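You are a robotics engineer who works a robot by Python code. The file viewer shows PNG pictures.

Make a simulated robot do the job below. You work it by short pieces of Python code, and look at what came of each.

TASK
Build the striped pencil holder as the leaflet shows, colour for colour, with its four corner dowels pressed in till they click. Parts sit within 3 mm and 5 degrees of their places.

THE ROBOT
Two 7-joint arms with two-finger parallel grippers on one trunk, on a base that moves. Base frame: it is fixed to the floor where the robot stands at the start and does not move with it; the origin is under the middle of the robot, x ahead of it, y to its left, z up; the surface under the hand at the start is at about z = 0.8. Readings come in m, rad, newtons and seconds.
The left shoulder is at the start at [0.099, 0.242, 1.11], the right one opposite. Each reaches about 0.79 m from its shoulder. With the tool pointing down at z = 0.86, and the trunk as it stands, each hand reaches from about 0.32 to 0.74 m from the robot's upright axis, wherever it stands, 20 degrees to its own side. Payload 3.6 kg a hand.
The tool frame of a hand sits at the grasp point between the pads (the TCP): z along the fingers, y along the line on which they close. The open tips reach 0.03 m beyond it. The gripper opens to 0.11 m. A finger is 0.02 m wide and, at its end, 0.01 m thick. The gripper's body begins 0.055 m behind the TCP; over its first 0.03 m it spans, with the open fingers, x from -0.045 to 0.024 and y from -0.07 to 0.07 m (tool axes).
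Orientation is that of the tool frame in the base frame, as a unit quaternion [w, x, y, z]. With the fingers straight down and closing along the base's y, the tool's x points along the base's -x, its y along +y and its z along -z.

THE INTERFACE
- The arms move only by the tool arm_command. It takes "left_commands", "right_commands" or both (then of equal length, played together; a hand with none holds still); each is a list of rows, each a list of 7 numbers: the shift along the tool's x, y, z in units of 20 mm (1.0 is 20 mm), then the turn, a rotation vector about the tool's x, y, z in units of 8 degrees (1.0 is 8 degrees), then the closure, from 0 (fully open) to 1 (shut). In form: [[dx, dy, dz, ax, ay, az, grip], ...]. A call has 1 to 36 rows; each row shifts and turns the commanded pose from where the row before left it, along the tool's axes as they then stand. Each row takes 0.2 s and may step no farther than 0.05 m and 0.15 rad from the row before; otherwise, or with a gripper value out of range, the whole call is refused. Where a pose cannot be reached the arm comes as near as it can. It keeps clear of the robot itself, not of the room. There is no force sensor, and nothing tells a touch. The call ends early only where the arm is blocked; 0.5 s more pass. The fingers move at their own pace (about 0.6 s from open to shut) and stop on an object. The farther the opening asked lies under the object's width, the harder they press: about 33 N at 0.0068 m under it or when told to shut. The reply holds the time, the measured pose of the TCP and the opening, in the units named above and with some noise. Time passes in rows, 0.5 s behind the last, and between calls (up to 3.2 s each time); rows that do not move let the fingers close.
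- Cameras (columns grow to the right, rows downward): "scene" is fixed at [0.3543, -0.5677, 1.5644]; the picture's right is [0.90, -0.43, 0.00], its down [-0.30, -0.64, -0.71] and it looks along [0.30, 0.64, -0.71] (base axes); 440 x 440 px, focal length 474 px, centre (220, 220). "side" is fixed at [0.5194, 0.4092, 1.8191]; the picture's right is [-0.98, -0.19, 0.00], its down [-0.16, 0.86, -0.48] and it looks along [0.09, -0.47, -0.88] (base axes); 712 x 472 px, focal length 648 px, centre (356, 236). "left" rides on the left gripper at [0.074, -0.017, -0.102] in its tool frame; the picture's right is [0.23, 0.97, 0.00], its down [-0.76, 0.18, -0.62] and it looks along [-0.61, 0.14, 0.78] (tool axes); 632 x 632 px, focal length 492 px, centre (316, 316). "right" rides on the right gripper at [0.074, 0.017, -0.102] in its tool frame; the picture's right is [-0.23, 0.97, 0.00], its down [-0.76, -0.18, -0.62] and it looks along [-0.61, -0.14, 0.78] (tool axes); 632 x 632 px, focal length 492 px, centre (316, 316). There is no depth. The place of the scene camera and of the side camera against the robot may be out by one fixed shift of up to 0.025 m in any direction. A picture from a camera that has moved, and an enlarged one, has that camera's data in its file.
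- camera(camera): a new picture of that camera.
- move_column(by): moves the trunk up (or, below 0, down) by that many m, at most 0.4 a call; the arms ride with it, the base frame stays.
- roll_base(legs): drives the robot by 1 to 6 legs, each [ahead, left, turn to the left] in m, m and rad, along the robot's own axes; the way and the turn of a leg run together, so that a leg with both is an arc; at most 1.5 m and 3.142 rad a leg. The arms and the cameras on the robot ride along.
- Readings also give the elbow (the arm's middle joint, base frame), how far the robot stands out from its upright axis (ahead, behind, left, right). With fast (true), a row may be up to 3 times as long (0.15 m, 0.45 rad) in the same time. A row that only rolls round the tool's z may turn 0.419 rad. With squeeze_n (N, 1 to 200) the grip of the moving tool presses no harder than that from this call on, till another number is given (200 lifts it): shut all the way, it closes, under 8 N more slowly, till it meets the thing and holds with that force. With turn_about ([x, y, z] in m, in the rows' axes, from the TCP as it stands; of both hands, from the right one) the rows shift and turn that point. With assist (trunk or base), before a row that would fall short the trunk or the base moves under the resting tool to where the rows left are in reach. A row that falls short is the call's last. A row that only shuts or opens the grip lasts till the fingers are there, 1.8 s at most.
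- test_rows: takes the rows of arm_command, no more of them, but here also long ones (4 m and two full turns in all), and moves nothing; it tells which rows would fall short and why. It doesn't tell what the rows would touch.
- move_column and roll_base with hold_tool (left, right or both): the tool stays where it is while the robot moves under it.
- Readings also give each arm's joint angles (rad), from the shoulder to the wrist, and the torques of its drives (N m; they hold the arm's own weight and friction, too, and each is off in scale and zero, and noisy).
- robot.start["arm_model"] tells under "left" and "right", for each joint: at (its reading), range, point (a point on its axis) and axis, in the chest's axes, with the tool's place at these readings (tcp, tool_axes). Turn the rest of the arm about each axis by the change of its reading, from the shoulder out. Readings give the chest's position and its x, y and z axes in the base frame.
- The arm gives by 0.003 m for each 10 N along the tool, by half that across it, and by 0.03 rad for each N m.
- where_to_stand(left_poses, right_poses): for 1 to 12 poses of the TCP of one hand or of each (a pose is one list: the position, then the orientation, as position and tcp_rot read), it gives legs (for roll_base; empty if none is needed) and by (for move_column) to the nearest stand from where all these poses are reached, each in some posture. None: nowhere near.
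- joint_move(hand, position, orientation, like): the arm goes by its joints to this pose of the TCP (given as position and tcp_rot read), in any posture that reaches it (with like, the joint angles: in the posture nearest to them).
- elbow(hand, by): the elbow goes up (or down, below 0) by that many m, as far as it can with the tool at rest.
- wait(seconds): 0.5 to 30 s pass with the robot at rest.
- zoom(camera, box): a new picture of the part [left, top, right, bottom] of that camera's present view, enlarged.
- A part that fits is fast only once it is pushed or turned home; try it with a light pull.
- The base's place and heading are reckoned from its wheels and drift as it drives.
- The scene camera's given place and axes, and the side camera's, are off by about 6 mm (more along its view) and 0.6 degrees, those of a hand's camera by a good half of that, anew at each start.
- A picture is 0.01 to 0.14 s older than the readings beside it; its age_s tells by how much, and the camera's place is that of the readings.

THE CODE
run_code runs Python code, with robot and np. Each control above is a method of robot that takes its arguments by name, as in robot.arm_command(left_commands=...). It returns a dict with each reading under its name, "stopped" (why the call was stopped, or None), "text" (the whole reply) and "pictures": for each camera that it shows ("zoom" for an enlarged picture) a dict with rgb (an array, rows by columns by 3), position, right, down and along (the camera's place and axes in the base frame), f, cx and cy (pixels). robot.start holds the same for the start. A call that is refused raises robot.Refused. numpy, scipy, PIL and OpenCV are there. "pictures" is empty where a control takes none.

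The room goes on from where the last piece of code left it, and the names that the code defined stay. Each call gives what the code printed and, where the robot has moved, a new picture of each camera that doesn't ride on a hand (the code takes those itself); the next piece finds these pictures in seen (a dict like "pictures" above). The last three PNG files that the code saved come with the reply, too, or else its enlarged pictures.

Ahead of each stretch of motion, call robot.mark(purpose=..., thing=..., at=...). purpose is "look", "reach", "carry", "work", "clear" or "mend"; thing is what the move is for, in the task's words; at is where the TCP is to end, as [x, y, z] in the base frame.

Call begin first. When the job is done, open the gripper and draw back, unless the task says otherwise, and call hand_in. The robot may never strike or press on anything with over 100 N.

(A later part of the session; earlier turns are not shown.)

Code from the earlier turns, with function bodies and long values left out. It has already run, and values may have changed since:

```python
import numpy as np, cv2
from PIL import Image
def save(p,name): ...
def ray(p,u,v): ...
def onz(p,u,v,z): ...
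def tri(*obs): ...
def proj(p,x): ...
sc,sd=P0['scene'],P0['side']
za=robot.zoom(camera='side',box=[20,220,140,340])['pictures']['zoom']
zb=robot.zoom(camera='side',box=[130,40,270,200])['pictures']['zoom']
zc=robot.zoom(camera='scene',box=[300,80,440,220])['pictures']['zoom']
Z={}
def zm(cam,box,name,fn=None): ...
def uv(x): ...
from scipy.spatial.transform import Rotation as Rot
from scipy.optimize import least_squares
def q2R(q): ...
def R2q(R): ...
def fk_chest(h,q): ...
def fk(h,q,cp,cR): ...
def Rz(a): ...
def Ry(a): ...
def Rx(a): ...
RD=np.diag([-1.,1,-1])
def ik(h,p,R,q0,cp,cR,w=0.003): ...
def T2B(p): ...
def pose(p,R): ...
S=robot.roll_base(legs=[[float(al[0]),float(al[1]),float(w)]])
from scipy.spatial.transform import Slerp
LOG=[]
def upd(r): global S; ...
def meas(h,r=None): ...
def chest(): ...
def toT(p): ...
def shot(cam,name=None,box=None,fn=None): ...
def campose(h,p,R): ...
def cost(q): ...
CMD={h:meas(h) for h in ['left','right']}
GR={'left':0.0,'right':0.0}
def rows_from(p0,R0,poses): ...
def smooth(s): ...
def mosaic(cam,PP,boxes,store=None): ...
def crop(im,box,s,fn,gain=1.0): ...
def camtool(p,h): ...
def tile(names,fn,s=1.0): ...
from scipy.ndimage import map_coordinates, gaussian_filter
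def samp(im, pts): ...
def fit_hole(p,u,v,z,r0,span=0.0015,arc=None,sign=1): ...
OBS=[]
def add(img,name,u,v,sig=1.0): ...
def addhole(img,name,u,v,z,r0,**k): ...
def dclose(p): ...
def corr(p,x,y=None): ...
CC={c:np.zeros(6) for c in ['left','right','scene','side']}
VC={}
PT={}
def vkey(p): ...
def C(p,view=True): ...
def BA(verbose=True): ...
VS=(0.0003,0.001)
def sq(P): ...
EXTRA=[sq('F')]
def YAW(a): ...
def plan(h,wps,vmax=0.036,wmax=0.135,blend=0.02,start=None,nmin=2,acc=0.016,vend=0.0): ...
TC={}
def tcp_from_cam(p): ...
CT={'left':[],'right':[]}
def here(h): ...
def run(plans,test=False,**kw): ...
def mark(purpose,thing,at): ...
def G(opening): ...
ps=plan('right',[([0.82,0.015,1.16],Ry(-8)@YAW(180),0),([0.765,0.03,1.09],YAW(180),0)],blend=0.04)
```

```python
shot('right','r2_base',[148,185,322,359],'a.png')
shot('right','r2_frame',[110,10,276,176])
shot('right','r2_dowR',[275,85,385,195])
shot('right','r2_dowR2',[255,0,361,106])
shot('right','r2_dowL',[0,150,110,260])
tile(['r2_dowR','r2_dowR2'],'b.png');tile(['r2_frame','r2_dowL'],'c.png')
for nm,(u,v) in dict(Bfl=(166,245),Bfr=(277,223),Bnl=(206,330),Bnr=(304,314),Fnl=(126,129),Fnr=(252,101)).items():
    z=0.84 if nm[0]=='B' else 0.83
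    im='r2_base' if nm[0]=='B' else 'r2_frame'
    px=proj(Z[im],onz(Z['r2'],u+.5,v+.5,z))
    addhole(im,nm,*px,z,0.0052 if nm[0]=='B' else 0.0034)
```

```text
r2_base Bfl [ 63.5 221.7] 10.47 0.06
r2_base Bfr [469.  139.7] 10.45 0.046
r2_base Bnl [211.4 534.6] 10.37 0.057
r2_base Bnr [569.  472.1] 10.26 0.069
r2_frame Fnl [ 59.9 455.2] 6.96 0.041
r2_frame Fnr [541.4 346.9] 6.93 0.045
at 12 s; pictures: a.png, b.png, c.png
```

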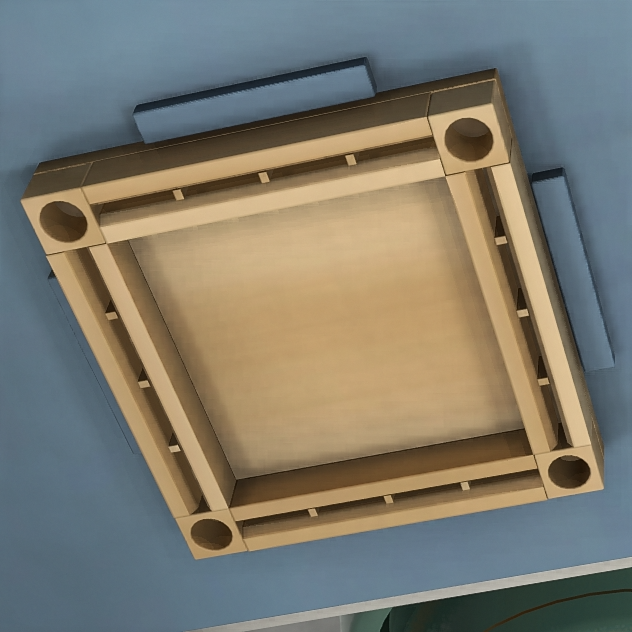

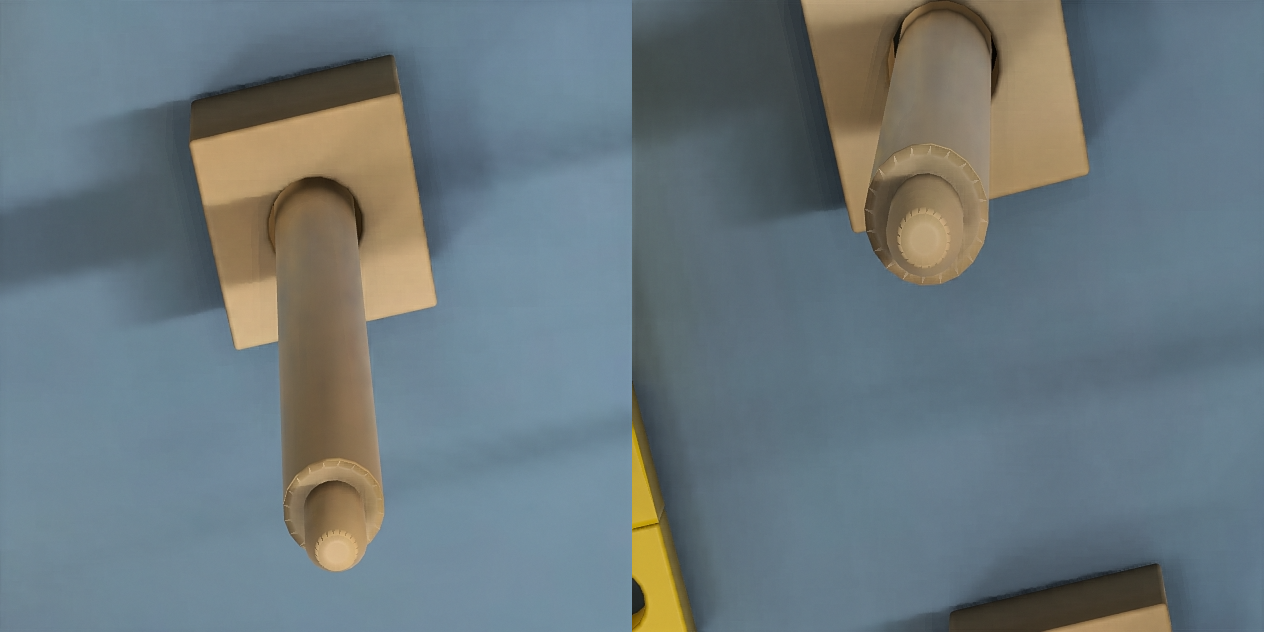

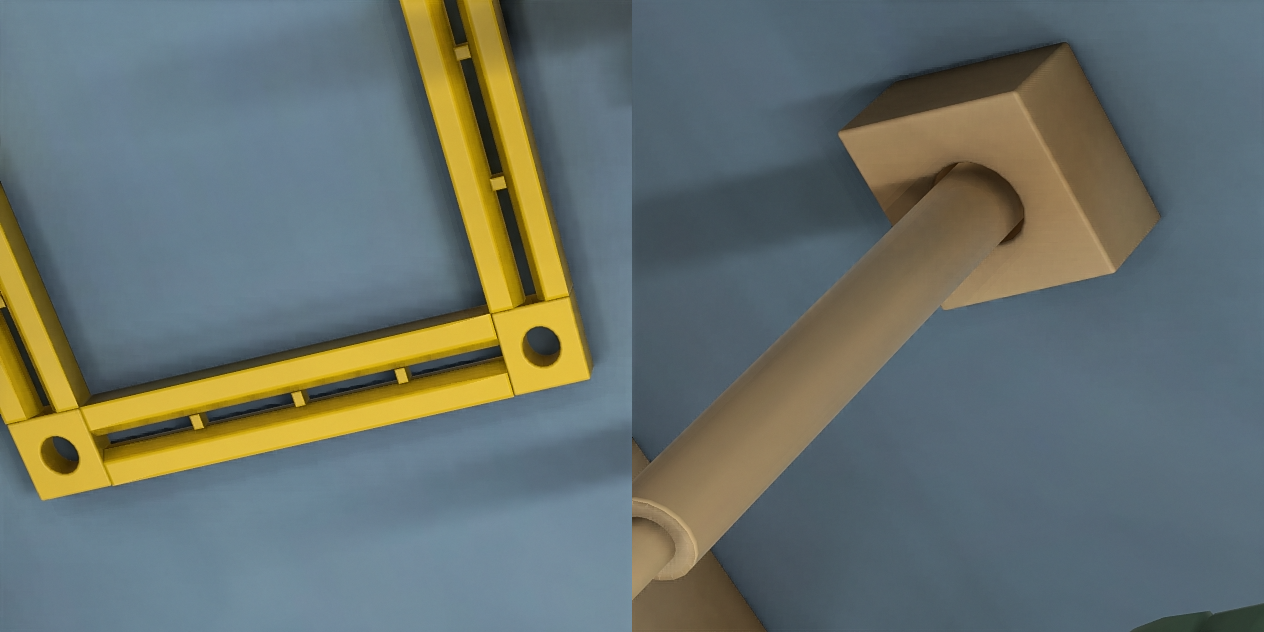

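```python
add('r2_dowR','Dnr',337,552);add('r2_dowR2','Dfr',925-632,239)
add('r2_dowR','Snr_fl',189,143);add('r2_dowR','Snr_fr',400,93);add('r2_dowR','Snr_nr',438,305);add('r2_dowR','Snr_nl',236,350)
add('r2_dowR2','Sfr_nl',853-632,232);add('r2_dowR2','Sfr_nr',1089-632,174)
OBS=[o for o in OBS if not(o[0]=='sd_dowL' and o[1]=='Sfl_nl')]
EXTRA=[sq('F'),sq('B'),lambda d,cc:np.array([d['Dfr'][2]-d['Dnr'][2],d['Dfr'][2]-d['Dfl'][2],d['Dnl'][2]-d['Dnr'][2],d['Bfl'][2]-d['Ffl'][2]-(d['Bnr'][2]-d['Fnr'][2])])/0.0003]
BA()
print(np.linalg.norm(PT['Bfl']-PT['Bfr']),np.linalg.norm(PT['Ffl']-PT['Ffr']))
print('table',tri((C('r2_dowR'),391,55),(C('r1_dowR'),457,457)))
```

```text
left [0. 0. 0.] [0. 0. 0.] +- [2. 2. 2.] [0.286 0.286 0.286]
right [ 1.4  -0.06 12.35] [0.186 0.175 0.015] +- [1.96 1.77 1.65] [0.112 0.103 0.133]
scene [  5.37  -1.03 -14.04] [0.467 0.199 0.247] +- [2.78 2.5  3.23] [0.118 0.153 0.122]
side [  5.85 -20.88   9.86] [-0.134 -0.003  0.16 ] +- [2.6  3.9  4.31] [0.153 0.128 0.137]
 view ('right', np.float64(0.8374), np.float64(0.0134), np.float64(1.1938)) [0.05 0.16 0.03] [-0.041  0.026 -0.002]
 view ('right', np.float64(0.9225), np.float64(-0.0598), np.float64(1.3252)) [-0.02 -0.16  0.06] [ 0.049 -0.019  0.003]
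Ffl [0.8436 0.1722 0.8205] [2.  2.7 3. ]
Ffr [0.8416 0.077  0.8205] [1.9 2.4 3. ]
Fnl [0.7483 0.1741 0.8204] [1.8 2.6 3. ]
Fnr [0.7464 0.0789 0.8205] [1.8 2.3 3. ]
Bfr [0.6557 0.0859 0.8303] [1.8 2.3 3. ]
Bfl [0.6565 0.1811 0.8302] [1.9 2.6 3. ]
Bnr [0.5605 0.0867 0.8303] [2.  2.3 3. ]
Bnl [0.5613 0.1819 0.8302] [2.  2.6 3. ]
Dfr [0.791  0.0283 0.9281] [1.8 2.2 2.5]
Dfl [0.7927 0.2366 0.9281] [1.9 2.8 2.5]
Dnl [0.7234 0.2371 0.9281] [1.8 2.8 2.5]
Dnr [0.7215 0.0289 0.9281] [1.7 2.2 2.5]
Sfr_fl [0.804  0.0408 0.8304] [1.9 2.3 3. ]
Sfr_nr [0.7783 0.0155 0.8306] [1.8 2.2 3. ]
Snr_fl [0.7346 0.0414 0.8307] [1.8 2.3 3. ]
Snr_fr [0.7343 0.0158 0.83  ] [1.8 2.2 3.2]
Sfr_nl [0.7786 0.0411 0.8301] [1.8 2.3 3.1]
Snr_nl [0.7091 0.0415 0.8307] [1.8 2.3 3. ]
Snr_nr [0.7089 0.0159 0.8304] [1.8 2.2 3. ]
Sfl_fl [0.8058 0.2493 0.8296] [2.  2.9 3.1]
Sfl_nr [0.7799 0.224  0.83  ] [1.9 2.8 3. ]
rms 0.41096376739298984 [('sd_dowR', 'Sfr_nl', [-2.7, 0.6])]
0.09522377040291993 0.09525917062079733
table (array([0.7342, 0.016 , 0.8131]), [0.0001, 0.0001])
at 12 s; pictures: none, as the robot has not moved
```

```python
def toolcam(h,x=None):
    c,A=TC[h]; p=dict(position=c,right=A[:,0],down=A[:,1],along=A[:,2],f=492.3,cx=316,cy=316)
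    return p if x is None else corr(p,x)
F=np.array([[sx*0.01,sy*0.0548,0.03] for sy in(1,-1) for sx in (1,-1)])
print(proj(toolcam('right'),F)); print(proj(toolcam('right',CC['right']),F))
shot('right','fR1',[490,145,600,255]);shot('right','fR2',[55,235,165,345]);tile(['fR2','fR1'],'a.png')
shot('left','fL1',[50,135,160,245]);shot('left','fL2',[455,220,565,330]);tile(['fL1','fL2'],'b.png')
print(proj(toolcam('left'),F))
shot('side','g1',[190,70,330,200]);shot('scene','g2',[300,130,400,230]);tile(['g1','g2'],'c.png')
```

```text
[[501.435  171.2676]
 [501.317  233.5964]
 [136.6509 248.7949]
 [163.518  299.4649]]
[[512.3501 158.9847]
 [511.1833 228.0334]
 [114.1765 244.6461]
 [144.9015 299.9298]]
[[494.7298 246.6181]
 [468.2193 296.8137]
 [135.1608 169.7768]
 [134.9575 231.3133]]
at 12 s; pictures: a.png, b.png, c.png
```

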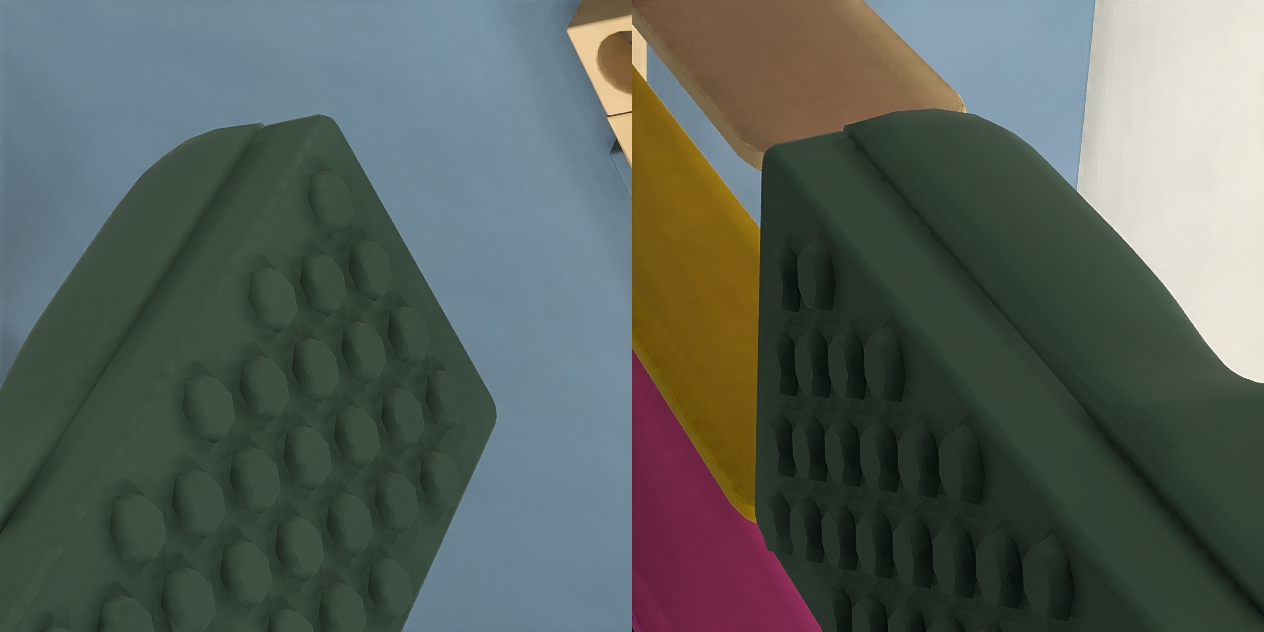

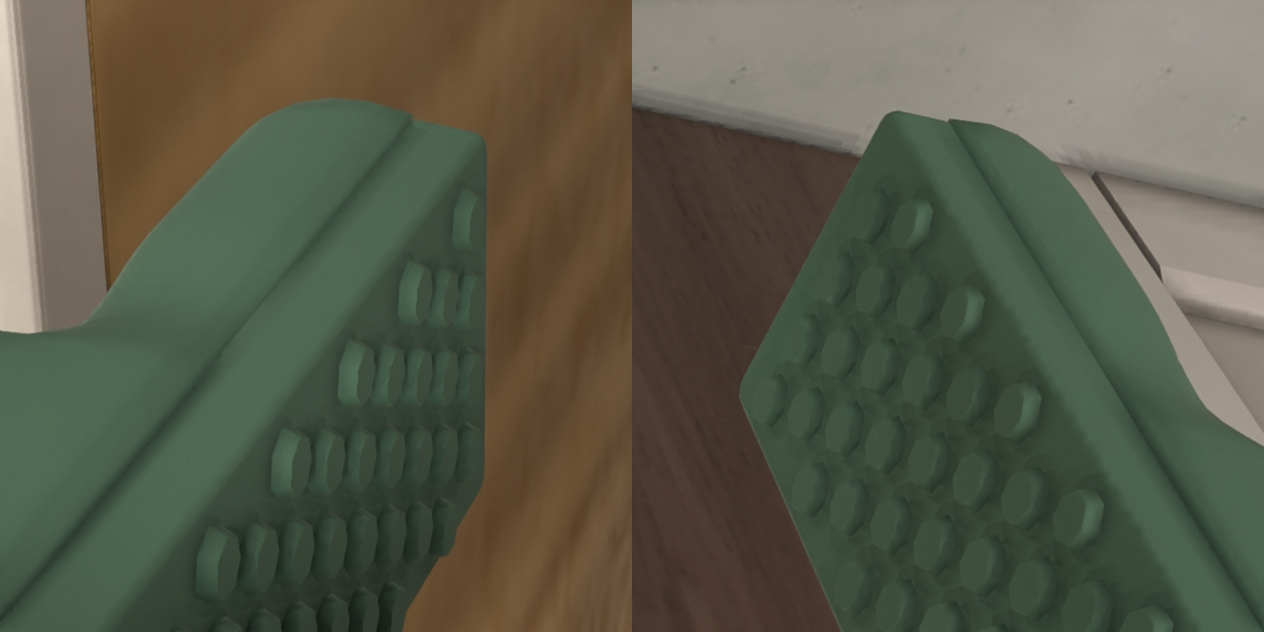

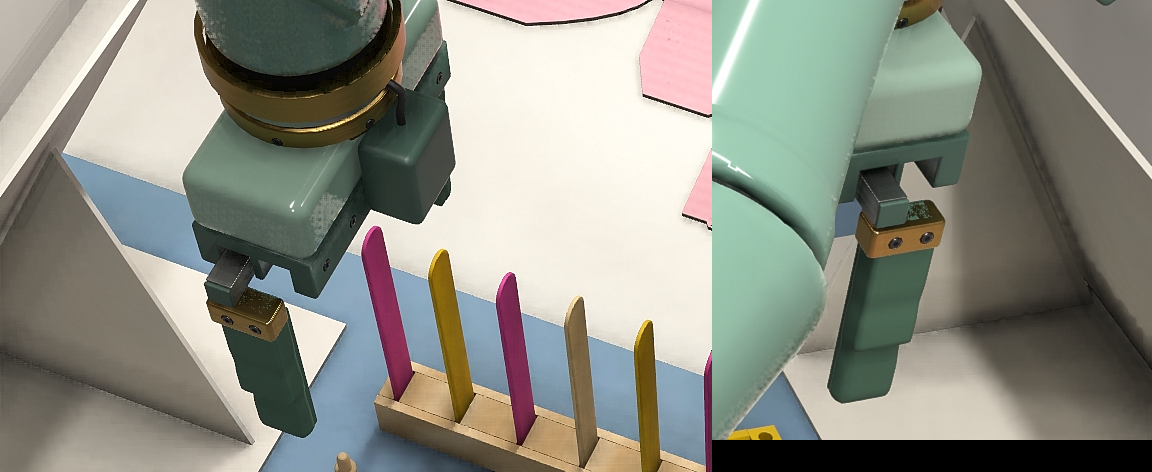

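```python
k=632/110
FOB={'right':(np.array([[490+132/k,145+146/k],[490+123/k,145+521/k],[55+330/k,235+112/k],[55+499/k,235+413/k]]),0.1096),
     'left':(np.array([[455+257/k,220+109/k],[455+106/k,220+396/k],[50+488/k,135+136/k],[50+485/k,135+487/k]]),0.1101)}
XP=np.array([0.01,0.0003,0.03])
def BA(verbose=True):
    global XP
    from collections import defaultdict
    by=defaultdict(list)
    for o in OBS: by[o[1]].append(o)
    names=[n for n,l in by.items() if len({vkey(Z[o[0]]) for o in l})>=2]
    obs=[o for o in OBS if o[1] in names]
    views=sorted({vkey(Z[o[0]]) for o in obs if Z[o[0]]['cam'] in('left','right')})
    cams=list(CC)
    X0=np.array([tri(*[(C(o[0]),o[2],o[3]) for o in by[n]])[0] for n in names])
    x0=np.r_[np.concatenate([CC[c] for c in cams]),np.concatenate([VC.get(v,np.zeros(6)) for v in views]),X0.ravel(),XP]
    nv=len(views);imgs=sorted({o[0] for o in obs})
    idx={im:[i for i,o in enumerate(obs) if o[0]==im] for im in imgs}
    pi=np.array([names.index(o[1]) for o in obs]);uvv=np.array([[o[2],o[3]] for o in obs]);sg=np.array([o[4] for o in obs])
    vk={im:vkey(Z[im]) for im in imgs}
    def f(x,full=False):
        cc=x[:24].reshape(4,6);vc=x[24:24+6*nv].reshape(nv,6);X=x[24+6*nv:-3].reshape(-1,3);xp=x[-3:]
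        res=np.zeros((len(obs),2));cache={}
        for im in imgs:
            p=Z[im];k=vk[im]
            if k not in cache: cache[k]=corr(p,cc[cams.index(p['cam'])],vc[views.index(k)] if k in views else None)
            q=dict(cache[k]);q['f'],q['cx'],q['cy']=p['f'],p['cx'],p['cy']
            ii=idx[im];res[ii]=proj(q,X[pi[ii]])-uvv[ii]
        fr=[]
        for i,h in enumerate(['left','right']):
            F=np.array([[sx*xp[0],sy*(FOB[h][1]/2+xp[1]),xp[2]] for sy in(1,-1) for sx in (1,-1)])
            fr.append((proj(toolcam(h,cc[i]),F)-FOB[h][0]).ravel()/0.5)
        if full: return res,fr
        hs=np.r_[.003,.003,.009,[.006]*3];fs=np.r_[[.02]*3,[.01]*3]
        pr=[cc[0]/hs,cc[1]/hs,cc[2]/fs,cc[3]/fs,(vc/np.r_[[VS[0]]*3,[VS[1]]*3]).ravel(),(xp-[0.01,0.0003,0.03])/[0.001,0.0005,0.001]]
        d=dict(zip(names,X))
        ex=[np.atleast_1d(e(d,cc)) for e in EXTRA]
        return np.concatenate([(res/sg[:,None]).ravel()]+pr+ex+fr)
    s=least_squares(f,x0,x_scale=1e-3,loss='soft_l1',f_scale=2,max_nfev=40)
    x=s.x;J=s.jac;cov=np.linalg.pinv(J.T@J);sd_=np.sqrt(np.diag(cov));XP=x[-3:].copy()
    for i,c in enumerate(cams): CC[c]=x[6*i:6*i+6].copy()
    for i,v in enumerate(views): VC[v]=x[24+6*i:30+6*i].copy()
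    for i,n_ in enumerate(names): PT[n_]=x[24+6*nv+3*i:27+6*nv+3*i].copy()
    res,fr=f(x,True)
    for i,c in enumerate(cams): print(c,(CC[c][:3]*1e3).round(2),np.degrees(CC[c][3:]).round(3),'+-',(sd_[6*i:6*i+3]*1e3).round(2),np.degrees(sd_[6*i+3:6*i+6]).round(3))
    for v in views: print(' view',v[0],np.array(v[1:4]),(VC[v][:3]*1e3).round(2),np.degrees(VC[v][3:]).round(3))
    print('fingers',XP,[a.round(1) for a in fr])
    for i,n_ in enumerate(names):
        if verbose and n_[0] in 'BFDT': print(n_,PT[n_],(sd_[24+6*nv+3*i:27+6*nv+3*i]*1e3).round(1))
    print('rms',np.sqrt((res**2).mean()),[(o[0],o[1],r.round(1).tolist()) for o,r in zip(obs,res) if np.linalg.norm(r)>2.5*o[4]])
EXTRA.append(lambda d,cc:np.array([d['Bnr'][2]-d['Sfr_nr'][2]])/0.003)
BA()
```

```text
left [-0.85  2.81  1.59] [ 0.069  0.043 -0.19 ] +- [0.92 0.97 1.07] [0.316 0.301 0.106]
right [ 1.52 -2.73 12.95] [ 0.159  0.257 -0.074] +- [0.27 0.59 0.95] [0.103 0.092 0.065]
scene [  7.3    1.02 -16.37] [0.442 0.108 0.172] +- [2.15 2.11 2.68] [0.118 0.125 0.091]
side [  6.1  -20.64   8.18] [-0.159 -0.031  0.051] +- [2.18 3.15 3.08] [0.153 0.112 0.091]
 view right [0.8374 0.0134 1.1938] [-0.03  0.12 -0.  ] [-0.025  0.02   0.002]
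 view right [ 0.9225 -0.0598  1.3252] [ 0.06 -0.1   0.04] [ 0.028 -0.015 -0.003]
fingers [0.0096 0.0002 0.0301] [array([ 0.1,  0.6,  0.1, -0.8, -0.2,  0.4,  0. , -0.3]), array([-0.3, -0.5,  0.2,  0.5, -0.2, -0.3,  0.4,  0.3])]
Ffl [0.845  0.1725 0.8166] [0.8 0.9 2.1]
Ffr [0.8432 0.0768 0.8166] [0.7 0.6 2.1]
Fnl [0.7493 0.1743 0.8166] [0.9 0.9 2.1]
Fnr [0.7475 0.0785 0.8166] [0.9 0.6 2.1]
Bfr [0.6564 0.0854 0.8265] [1.1 0.6 2. ]
Bfl [0.657  0.1811 0.8265] [1.1 0.9 2. ]
Bnr [0.5607 0.086  0.8265] [1.4 0.7 2. ]
Bnl [0.5613 0.1817 0.8264] [1.4 0.9 2. ]
Dfr [0.7924 0.0278 0.9249] [0.7 0.4 1.7]
Dfl [0.7938 0.2371 0.9249] [0.8 1.  1.8]
Dnl [0.7242 0.2375 0.9249] [0.9 1.  1.7]
Dnr [0.7226 0.0283 0.9248] [0.8 0.4 1.7]
rms 0.41868750472474975 [('sd_dowR', 'Sfr_nl', [-2.7, 0.6])]
at 12 s; pictures: none, as the robot has not moved
```

```python
print('board top +y',tri((C(dict(toT(za),cam='side')),199,237),(C(dict(toT(zc),cam='scene')),111,34)))
print('board top -y',onz(C(dict(toT(zb),cam='side')),388,40,1.07))
print('gusset',tri((C(dict(toT(sc),cam='scene')),421,215),(C(dict(toT(sd),cam='side')),179,112)),tri((C(dict(toT(sc),cam='scene')),356,136),(C(dict(toT(sd),cam='side')),87,241)))
CMD['right']=here('right')
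d=PT['Dnr']
ps=plan('right',[([d[0],d[1],0.975],YAW(180),G(0.05))])
run({'right':ps})
shot('right','r3',fn='a.png')
print(S['chest position'])
```

```text
board top +y (array([0.9171, 0.3153, 1.0723]), [0.0001, 0.0001])
board top -y [ 0.9156 -0.1045  1.07  ]
gusset (array([ 0.9368, -0.0176,  1.0174]), [0.0001, 0.0001]) (array([0.9405, 0.2321, 1.0127]), [0.0032, 0.0032])
right t 13.7 n 6 at [0.7192 0.0274 0.9732] err mm [-3.38 -0.91 -1.78] deg [-0.14 -0.21  0.05] open 0.0501 q [1.761, 0.466, -1.36, 1.587, -2.382, 2.208, 0.33]
[0.2819, 0.0894, 1.1139]
at 14 s; pictures: scene, side, a.png
```

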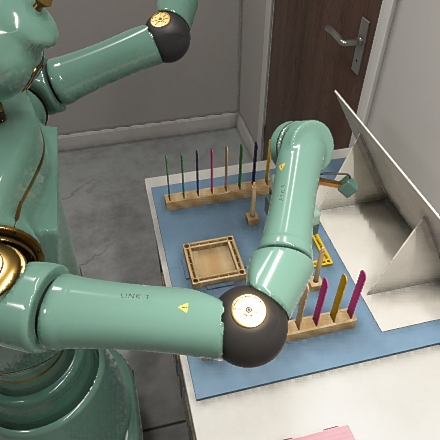

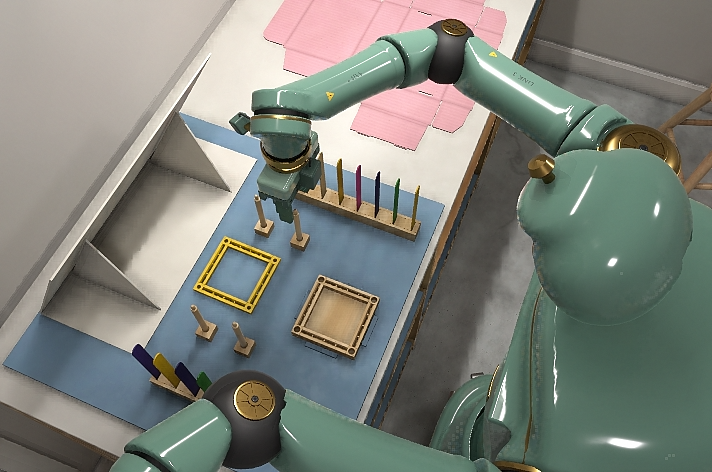

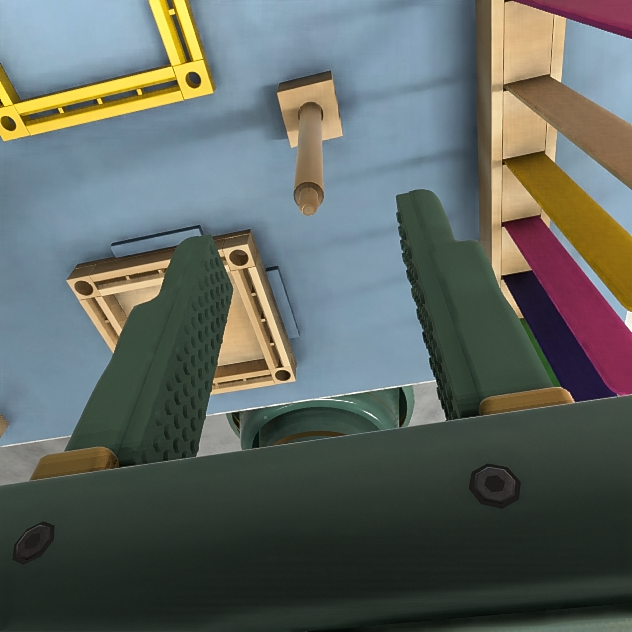

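```python
p=shot('right','r3b'); print(tcp_from_cam(Z['r3'])[0],tcp_from_cam(p)[0])
def zoomat(cam,X,name,half=53,fn=None):
    full=shot(cam); px=proj(C(full),X); H_,W_=full['rgb'].shape[:2]
    hw=half*W_/H_
    cx=float(np.clip(px[0],hw,W_-hw));cy=float(np.clip(px[1],half,H_-half))
    return shot(cam,name,[cx-hw,cy-half,cx+hw,cy+half],fn)
def autohole(cam,pre,names,half=53):
    for nm in names:
        im=pre+'_'+nm; p=zoomat(cam,PT[nm],im,half); px=proj(C(p),PT[nm])
        q=C(p); px2,r,e=fit_hole(q,*px,PT[nm][2],0.0052 if nm[0]=='B' else 0.0034)
        print(im,px.round(1),px2.round(1),round(r*2000,2),round(e,3))
        if e<0.12: add(im,nm,*px2,0.7)
autohole('right','r3',['Fnr','Fnl','Bfr','Bfl','Bnr'])
zoomat('right',PT['Dnr'],'r3_tip');zoomat('right',PT['Dnr']-[0,0,0.098],'r3_st')
tile(['r3_tip','r3_st'],'a.png')
print(proj(C('r3_tip'),PT['Dnr']),[proj(C('r3_st'),PT['Snr_'+k]) for k in ['fl','fr','nr','nl']])
```

```text
[0.7192 0.0274 0.9732] [0.7192 0.0274 0.9732]
r3_Fnr [315.9 316. ] [343.6 339.3] 7.0 0.022
r3_Fnl [ 10.8 315.9] [ 13.8 320.2] 7.96 0.279
r3_Bfr [315.9 316.2] [337.3 325.9] 10.51 0.04
r3_Bfl [316.3 316.1] [332.5 327.3] 12.12 0.408
r3_Bnr [315.9 316.1] [332.5 317.4] 10.33 0.04
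[316.0154 315.927 ] [array([113.084 , 177.9821]), array([447.8855,  96.5372]), array([513.1699, 439.5157]), array([199.8875, 510.9774])]
at 14 s; pictures: a.png
```

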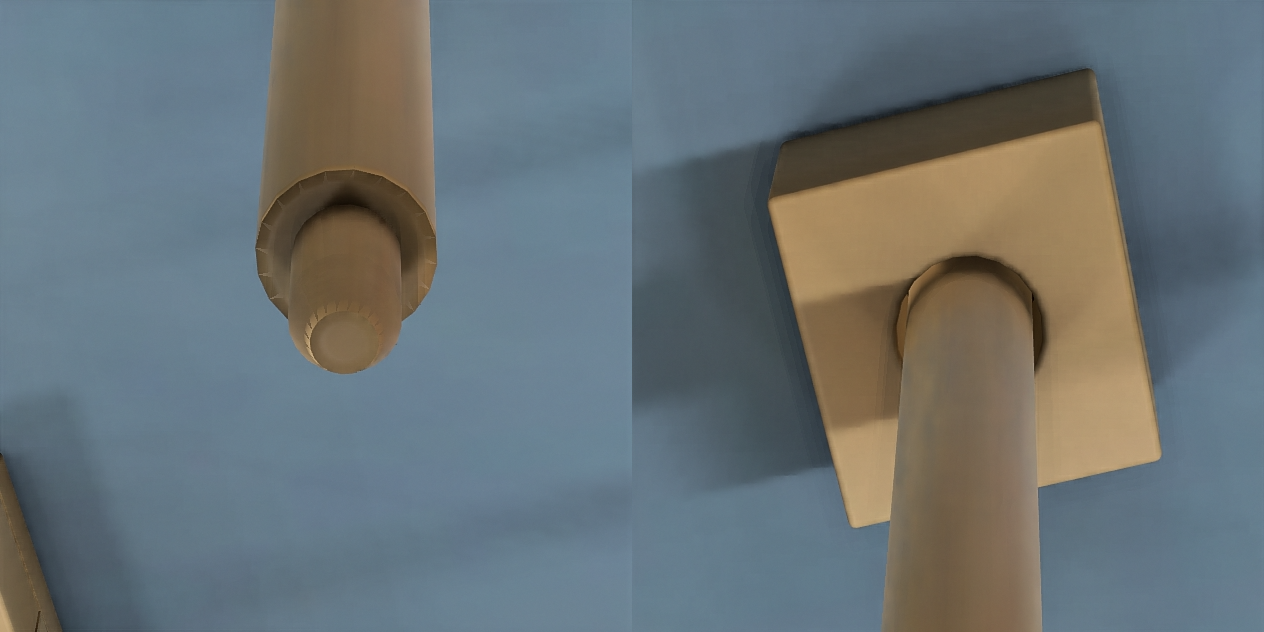

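```python
add('r3_tip','Dnr',344.5,342.5,1.5)
add('r3_st','Snr_fl',768-632,201,2);add('r3_st','Snr_fr',1102-632,120,2);add('r3_st','Snr_nr',1163-632,460,2);add('r3_st','Snr_nl',851-632,529,2)
def autohole(cam,pre,names,half=53,off=(0,0)):
    for nm in names:
        im=pre+'_'+nm; p=zoomat(cam,PT[nm],im,half); px=proj(C(p),PT[nm])+off
        q=C(p); px2,r,e=fit_hole(q,*px,PT[nm][2],0.0052 if nm[0]=='B' else 0.0035,span=0.002)
        print(im,px.round(1),px2.round(1),round(r*2000,2),round(e,3))
        if e<0.12: add(im,nm,*px2,0.7)
autohole('right','r3',['Fnl','Bfl'],off=(24,16))
BA()
```

```text
r3_Fnl [ 34.8 331.9] [ 50.  335.6] 7.0 0.022
r3_Bfl [340.3 332.1] [345.5 323.3] 10.49 0.053
left [-0.84  2.82  1.26] [ 0.061  0.039 -0.192] +- [0.93 0.97 1.06] [0.315 0.301 0.106]
right [ 1.17 -3.15 12.58] [ 0.015  0.329 -0.11 ] +- [0.23 0.57 0.94] [0.081 0.076 0.062]
scene [  6.05   2.17 -22.71] [ 0.41  -0.009  0.148] +- [2.04 2.01 2.01] [0.113 0.118 0.082]
side [  8.31 -18.89   1.21] [-0.159  0.004 -0.069] +- [2.06 3.03 2.16] [0.149 0.105 0.083]
 view right [0.7926 0.0105 1.0753] [-0.43 -0.39 -0.42] [-0.02  -0.066 -0.028]
 view right [0.8374 0.0134 1.1938] [0.2  0.66 0.8 ] [-0.01   0.078  0.019]
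 view right [ 0.9225 -0.0598  1.3252] [ 0.14 -0.14 -0.13] [ 0.031 -0.002 -0.01 ]
fingers [0.0096 0.0003 0.0301] [array([ 0.1,  0.6,  0.1, -0.7, -0.2,  0.4,  0.1, -0.3]), array([-0.1, -0.2,  0.1,  0.7, -0.3, -0.5,  0.4,  0.1])]
Ffl [0.8435 0.1737 0.8133] [0.7 0.6 1.5]
Ffr [0.8419 0.0772 0.8133] [0.6 0.4 1.5]
Fnl [0.747  0.1753 0.8133] [0.7 0.6 1.5]
Fnr [0.7454 0.0788 0.8134] [0.7 0.4 1.5]
Bfr [0.6535 0.0855 0.8235] [0.8 0.5 1.4]
Bfl [0.654  0.182  0.8235] [0.8 0.6 1.4]
Bnr [0.5571 0.086  0.8236] [1.  0.5 1.4]
Bnl [0.5575 0.1825 0.8235] [1.  0.7 1.4]
Dfr [0.7911 0.0278 0.9225] [0.6 0.3 1.3]
Dfl [0.7921 0.2388 0.9224] [0.7 0.7 1.3]
Dnl [0.7218 0.2391 0.9225] [0.8 0.7 1.3]
Dnr [0.7205 0.0282 0.9225] [0.6 0.3 1.3]
rms 0.47208015459362784 [('sd_dowR', 'Sfr_nl', [-2.7, 0.6])]
at 14 s; pictures: 128_zoom.png, 130_zoom.png
```

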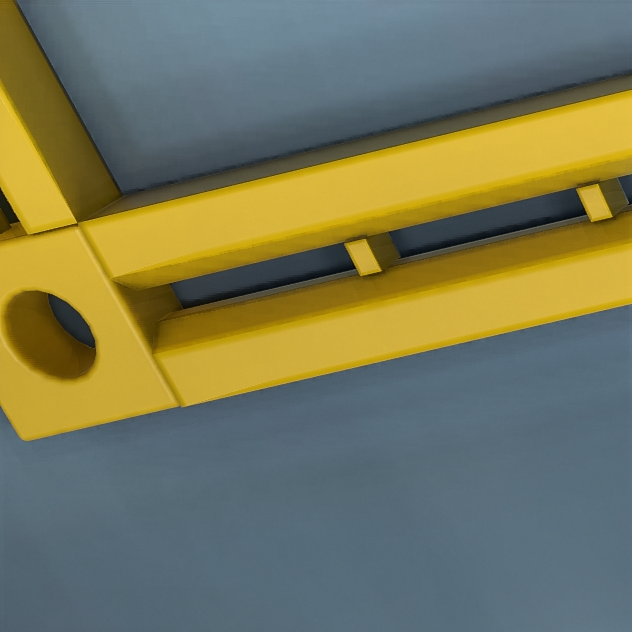

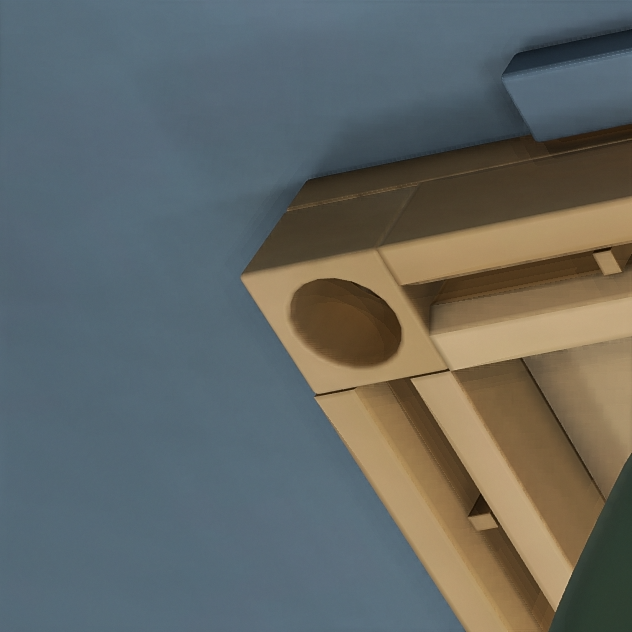

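```python
VS=(0.0005,0.0015)
def vtcp(p):
    q=C(p); tc=toolcam(q['cam'],CC[q['cam']])
    A=np.array([tc['right'],tc['down'],tc['along']]).T; Rc=np.array([q['right'],q['down'],q['along']]).T
    R=Rc@A.T; return q['position']-R@tc['position'],R
BA()
print(vtcp('r3'))
CMD['right']=vtcp('r3')
d=PT['Dnr']
ps=plan('right',[([d[0],d[1],0.955],YAW(180),G(0.04)),([d[0],d[1],0.903],None,G(0.024))],vmax=0.02)
run({'right':ps})
shot('right','r4',fn='a.png')
zoomat('side',d-[0,0,0.04],'t',39,'b.png')
```

```text
left [-0.85  2.97  0.9 ] [ 0.06   0.04  -0.192] +- [0.93 0.99 1.19] [0.316 0.301 0.106]
right [ 1.29 -2.95 12.25] [ 0.039  0.286 -0.105] +- [0.26 0.6  1.07] [0.092 0.09  0.065]
scene [  5.94   2.07 -22.25] [0.432 0.021 0.157] +- [2.16 2.08 2.47] [0.114 0.122 0.09 ]
side [  8.27 -19.05   1.58] [-0.153 -0.013 -0.036] +- [2.17 3.11 2.82] [0.149 0.108 0.091]
 view right [0.7926 0.0105 1.0753] [-0.55 -0.49 -0.55] [-0.04  -0.058 -0.029]
 view right [0.8374 0.0134 1.1938] [0.21 0.76 0.85] [0.006 0.078 0.012]
 view right [ 0.9225 -0.0598  1.3252] [ 0.25 -0.19 -0.17] [ 0.035 -0.01  -0.005]
fingers [0.0097 0.0004 0.0299] [array([ 0.1,  0.6,  0.1, -0.8, -0.2,  0.4,  0.1, -0.3]), array([-0.2, -0.4,  0.1,  0.6, -0.3, -0.4,  0.5,  0.2])]
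Ffl [0.8438 0.1736 0.814 ] [0.7 0.8 1.8]
Ffr [0.8422 0.0772 0.814 ] [0.7 0.6 1.8]
Fnl [0.7474 0.1752 0.814 ] [0.8 0.8 1.8]
Fnr [0.7457 0.0788 0.814 ] [0.8 0.6 1.8]
Bfr [0.6539 0.0856 0.8242] [0.9 0.6 1.7]
Bfl [0.6545 0.182  0.8241] [1.  0.8 1.7]
Bnr [0.5575 0.0861 0.8242] [1.2 0.7 1.7]
Bnl [0.558  0.1825 0.8241] [1.2 0.9 1.7]
Dfr [0.7912 0.0278 0.923 ] [0.6 0.5 1.5]
Dfl [0.7923 0.2387 0.923 ] [0.8 0.9 1.6]
Dnl [0.7221 0.239  0.9231] [0.9 1.  1.6]
Dnr [0.7208 0.0282 0.9231] [0.8 0.5 1.5]
rms 0.4454051074518447 [('sd_dowR', 'Sfr_nl', [-2.7, 0.6])]
(array([0.72  , 0.0279, 0.9734]), array([[ 1.    ,  0.0007,  0.0033],
       [ 0.0007, -1.    , -0.0012],
       [ 0.0033,  0.0012, -1.    ]]))
right t 15.6 n 5 at [0.7217 0.029  0.9038] err mm [0.87 0.83 0.84] deg [-0.19  0.42  0.01] open 0.0241 q [1.621, 0.466, -1.381, 1.58, -2.424, 2.08, 0.384]
at 16 s; pictures: scene, side, a.png, b.png
```

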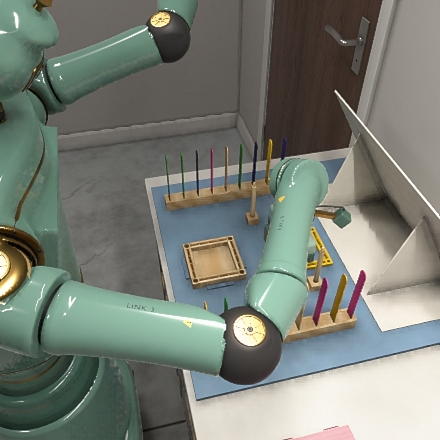

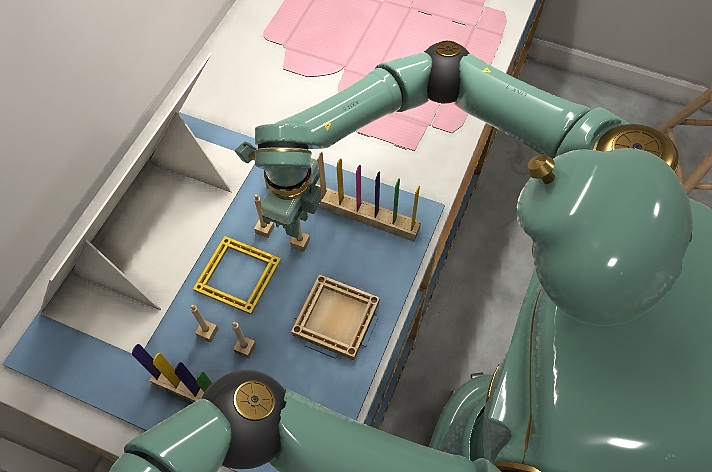

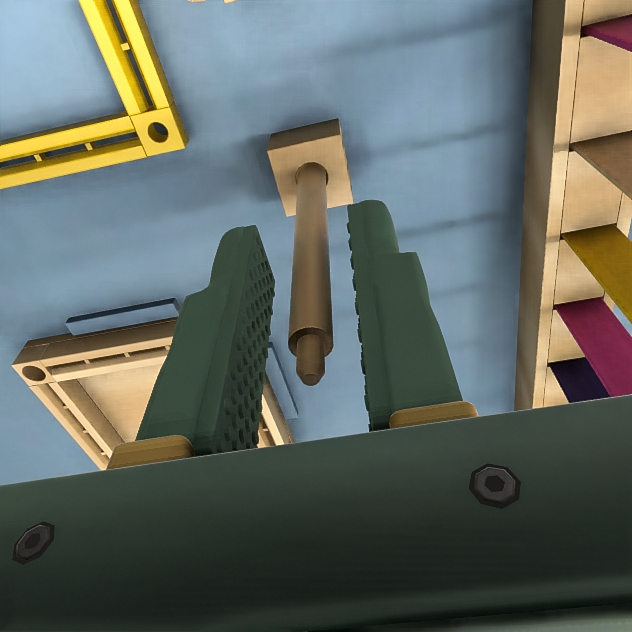

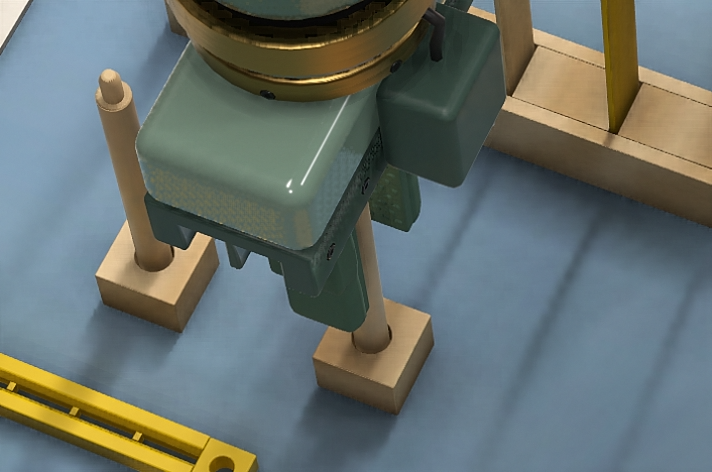

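```python
autohole('right','r4',['Fnr','Bfl'])
zoomat('right',PT['Dnr']-[0,0,0.005],'r4_tip');zoomat('right',PT['Dnr']-[0,0,0.098],'r4_st')
tile(['r4_tip','r4_st'],'a.png')
print(proj(C('r4_tip'),PT['Dnr']),[proj(C('r4_st'),PT['Snr_'+k]) for k in ['fl','fr','nr','nl']])
```

```text
r4_Fnr [316.1 316.4] [326.3 320. ] 4.0 0.149
r4_Bfl [203.1 316.1] [202.2 335.5] 10.68 0.06
[316.2359 416.2399] [array([ 53.417 , 147.3901]), array([491.9183,  45.6789]), array([568.9054, 457.4474]), array([166.8681, 541.9707])]
at 16 s; pictures: a.png
```

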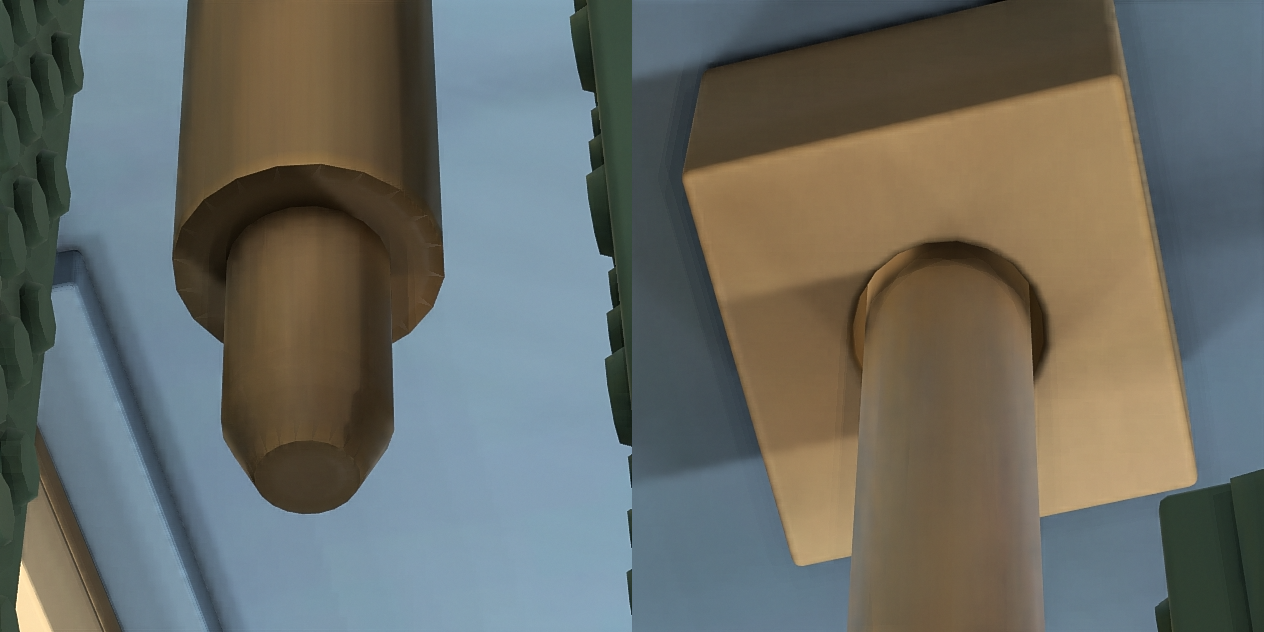

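```python
add('r4_tip','Dnr',306,477,2)
add('r4_st','Snr_fl',682-632,177,2.5);add('r4_st','Snr_fr',1120-632,73,2.5);add('r4_st','Snr_nr',1199-632,484,2.5);add('r4_st','Snr_nl',796-632,568,2.5)
autohole('right','r4',['Fnr'],off=(0,25))
BA()
for v in ['r1_frame','r2','r3','r4']:
    a=vtcp(v);b=tcp_from_cam(Z[v]);print(v,a[0],((a[0]-b[0])*1e3).round(2),np.degrees(Rot.from_matrix(a[1]@b[1].T).as_rotvec()).round(2),Z[v].get('age_s'))
p,R=vtcp('r4');print(R.T@(PT['Dnr']-p),np.degrees(Rot.from_matrix(R@YAW(180).T).as_rotvec()))
print(np.linalg.norm(PT['Bfl']-PT['Bfr']))
```

```text
r4_Fnr [316.1 341.4] [312.4 343.6] 7.19 0.024
left [-0.85  3.16  0.38] [ 0.053  0.039 -0.193] +- [0.93 0.99 1.19] [0.316 0.3   0.106]
right [ 1.3  -3.39 12.  ] [-0.012  0.224 -0.122] +- [0.25 0.6  1.07] [0.089 0.084 0.064]
scene [  7.22   0.86 -21.52] [ 0.408 -0.029  0.166] +- [2.05 1.96 2.07] [0.109 0.12  0.087]
side [  7.18 -20.84   2.18] [-0.226  0.018 -0.046] +- [2.06 2.83 2.26] [0.14  0.106 0.088]
 view right [0.7926 0.0105 1.0753] [-0.75  0.09 -0.74] [-0.02  -0.029 -0.031]
 view right [0.796  0.0121 1.0056] [ 0.25 -1.27 -0.03] [-0.049 -0.067 -0.032]
 view right [0.8374 0.0134 1.1938] [0.16 1.14 0.83] [0.018 0.104 0.007]
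 view right [ 0.9225 -0.0598  1.3252] [ 0.19 -0.02 -0.05] [0.044 0.007 0.02 ]
fingers [0.0097 0.0005 0.0297] [array([ 0.1,  0.6,  0.1, -0.7, -0.2,  0.4,  0.1, -0.3]), array([-0.2, -0.3,  0.1,  0.7, -0.3, -0.4,  0.5,  0. ])]
Ffl [0.8439 0.1737 0.815 ] [0.7 0.6 1.5]
Ffr [0.8422 0.0774 0.815 ] [0.7 0.5 1.5]
Fnl [0.7476 0.1753 0.815 ] [0.7 0.6 1.5]
Fnr [0.7459 0.079  0.815 ] [0.7 0.5 1.5]
Bfr [0.6543 0.0858 0.8252] [0.8 0.5 1.5]
Bfl [0.6548 0.182  0.8252] [0.8 0.6 1.5]
Bnr [0.5581 0.0863 0.8252] [0.9 0.5 1.5]
Bnl [0.5586 0.1826 0.8252] [0.9 0.7 1.5]
Dfr [0.7915 0.028  0.924 ] [0.6 0.4 1.4]
Dfl [0.7926 0.2385 0.924 ] [0.7 0.7 1.4]
Dnl [0.7225 0.2388 0.9241] [0.8 0.7 1.4]
Dnr [0.7212 0.0284 0.9242] [0.7 0.4 1.3]
rms 0.4654501845566706 [('sd_dowR', 'Sfr_nl', [-2.7, 0.6]), ('sd_dowR', 'Snr_nl', [-2.4, 0.9])]
r1_frame [ 0.9052 -0.0076  1.2106] [ 0.09 -0.21 -0.06] [-0.02 -0.03 -0.03] 0.13
r2 [0.7627 0.0309 1.0914] [-1.43 -0.04  0.03] [-0.09  0.    0.06] 0.119
r3 [0.72   0.0282 0.9734] [0.53 0.7  0.66] [0.05 0.01 0.01] 0.123
r4 [0.7226 0.0287 0.9031] [ 0.88 -0.32 -0.71] [ 0.08  0.03 -0.02] 0.129
[-0.0015  0.0004 -0.021 ] [-0.1057  0.4473 -0.0066]
0.0962528260645839
at 16 s; pictures: 146_zoom.png
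```

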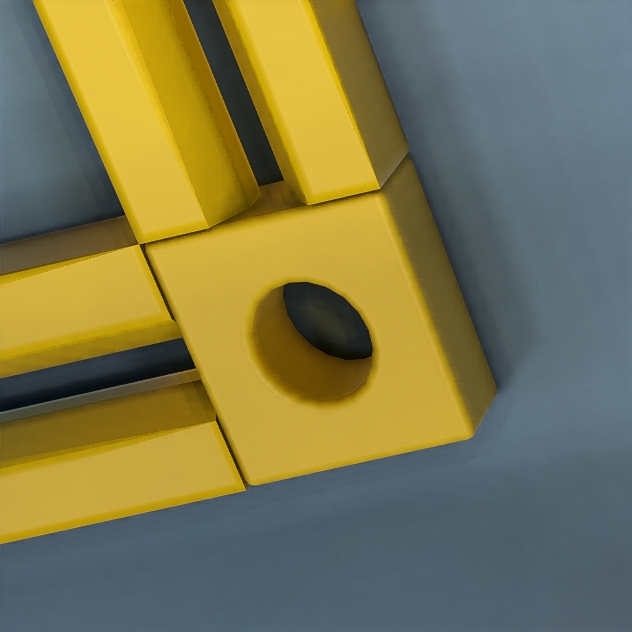

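```python
VS=(0.0007,0.001)
pg,Rg=vtcp('r4'); CMD['right']=(pg,Rg)
r=run({'right':[(pg,Rg,1.0)]})
shot('right','r5'); zoomat('right',PT['Dnr']-[0,0,0.005],'r5_tip');zoomat('right',PT['Dnr']-[0,0,0.098],'r5_st')
tile(['r5_tip','r5_st'],'b.png')
off=PT['Dnr'][:2]-pg[:2]; off[1]=0
tgt=np.r_[PT['Bnr'][:2]-off,pg[2]+0.028]
mark('carry','corner dowel',np.r_[tgt[:2],pg[2]])
ps=plan('right',[(pg+[0,0,0.045],None,1,0.015),(tgt+[0,0,0.017],None,1),(tgt,None,1,0.012)],blend=0.015)
r=run({'right':ps})
shot('right','r6',fn='a.png')
```

```text
right t 16.2 n 1 at [0.722  0.0293 0.9037] err mm [-0.54  0.58  0.56] deg [-0.07  0.02  0.  ] open 0.0089 q [1.621, 0.464, -1.382, 1.576, -2.424, 2.08, 0.382]
right t 18.7 n 11 at [0.559  0.087  0.9328] err mm [-0.41  0.69  1.71] deg [ 0.02 -0.07  0.02] open 0.0089 q [1.602, 0.408, -1.335, 2.149, -2.44, 2.258, 0.899]
at 19 s; pictures: scene, side, b.png, a.png
```

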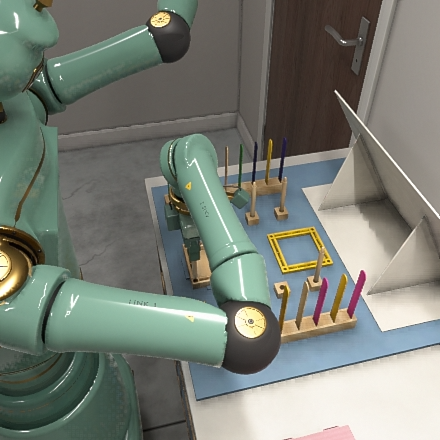

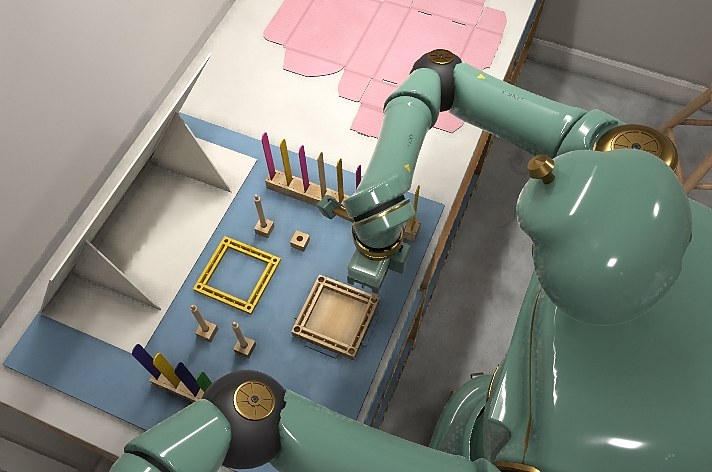

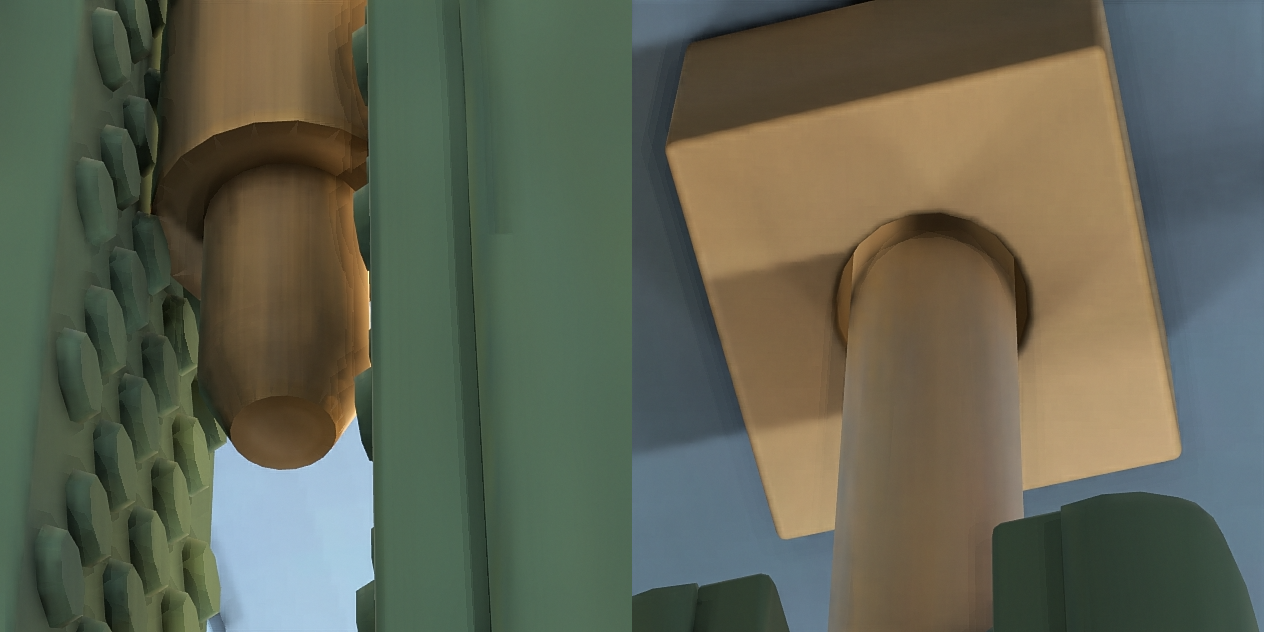

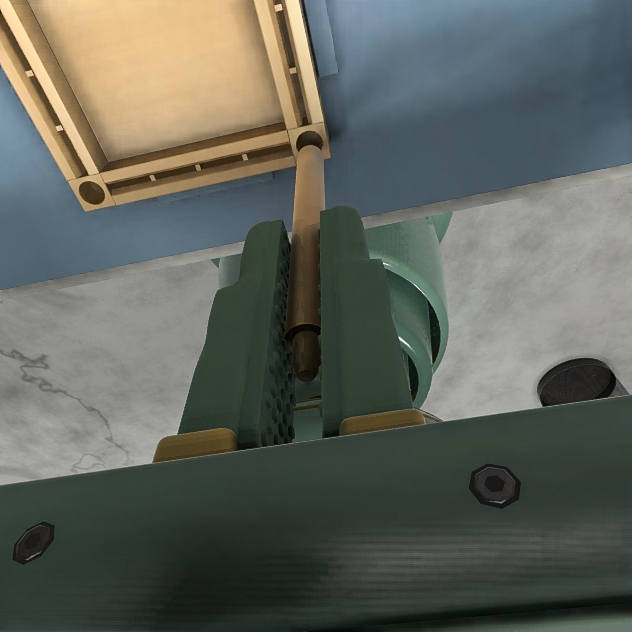

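```python
zoomat('right',PT['Bnr']+[0,0,0.008],'r6_tip');zoomat('right',PT['Bnl'],'r6_Bnl')
zoomat('side',PT['Bnr']+[0,0,0.012],'s6',39);zoomat('scene',PT['Bnr']+[0,0,0.012],'c6',36)
tile(['r6_tip','r6_Bnl'],'a.png');tile(['s6','c6'],'b.png')
```

```text
at 19 s; pictures: a.png, b.png
```

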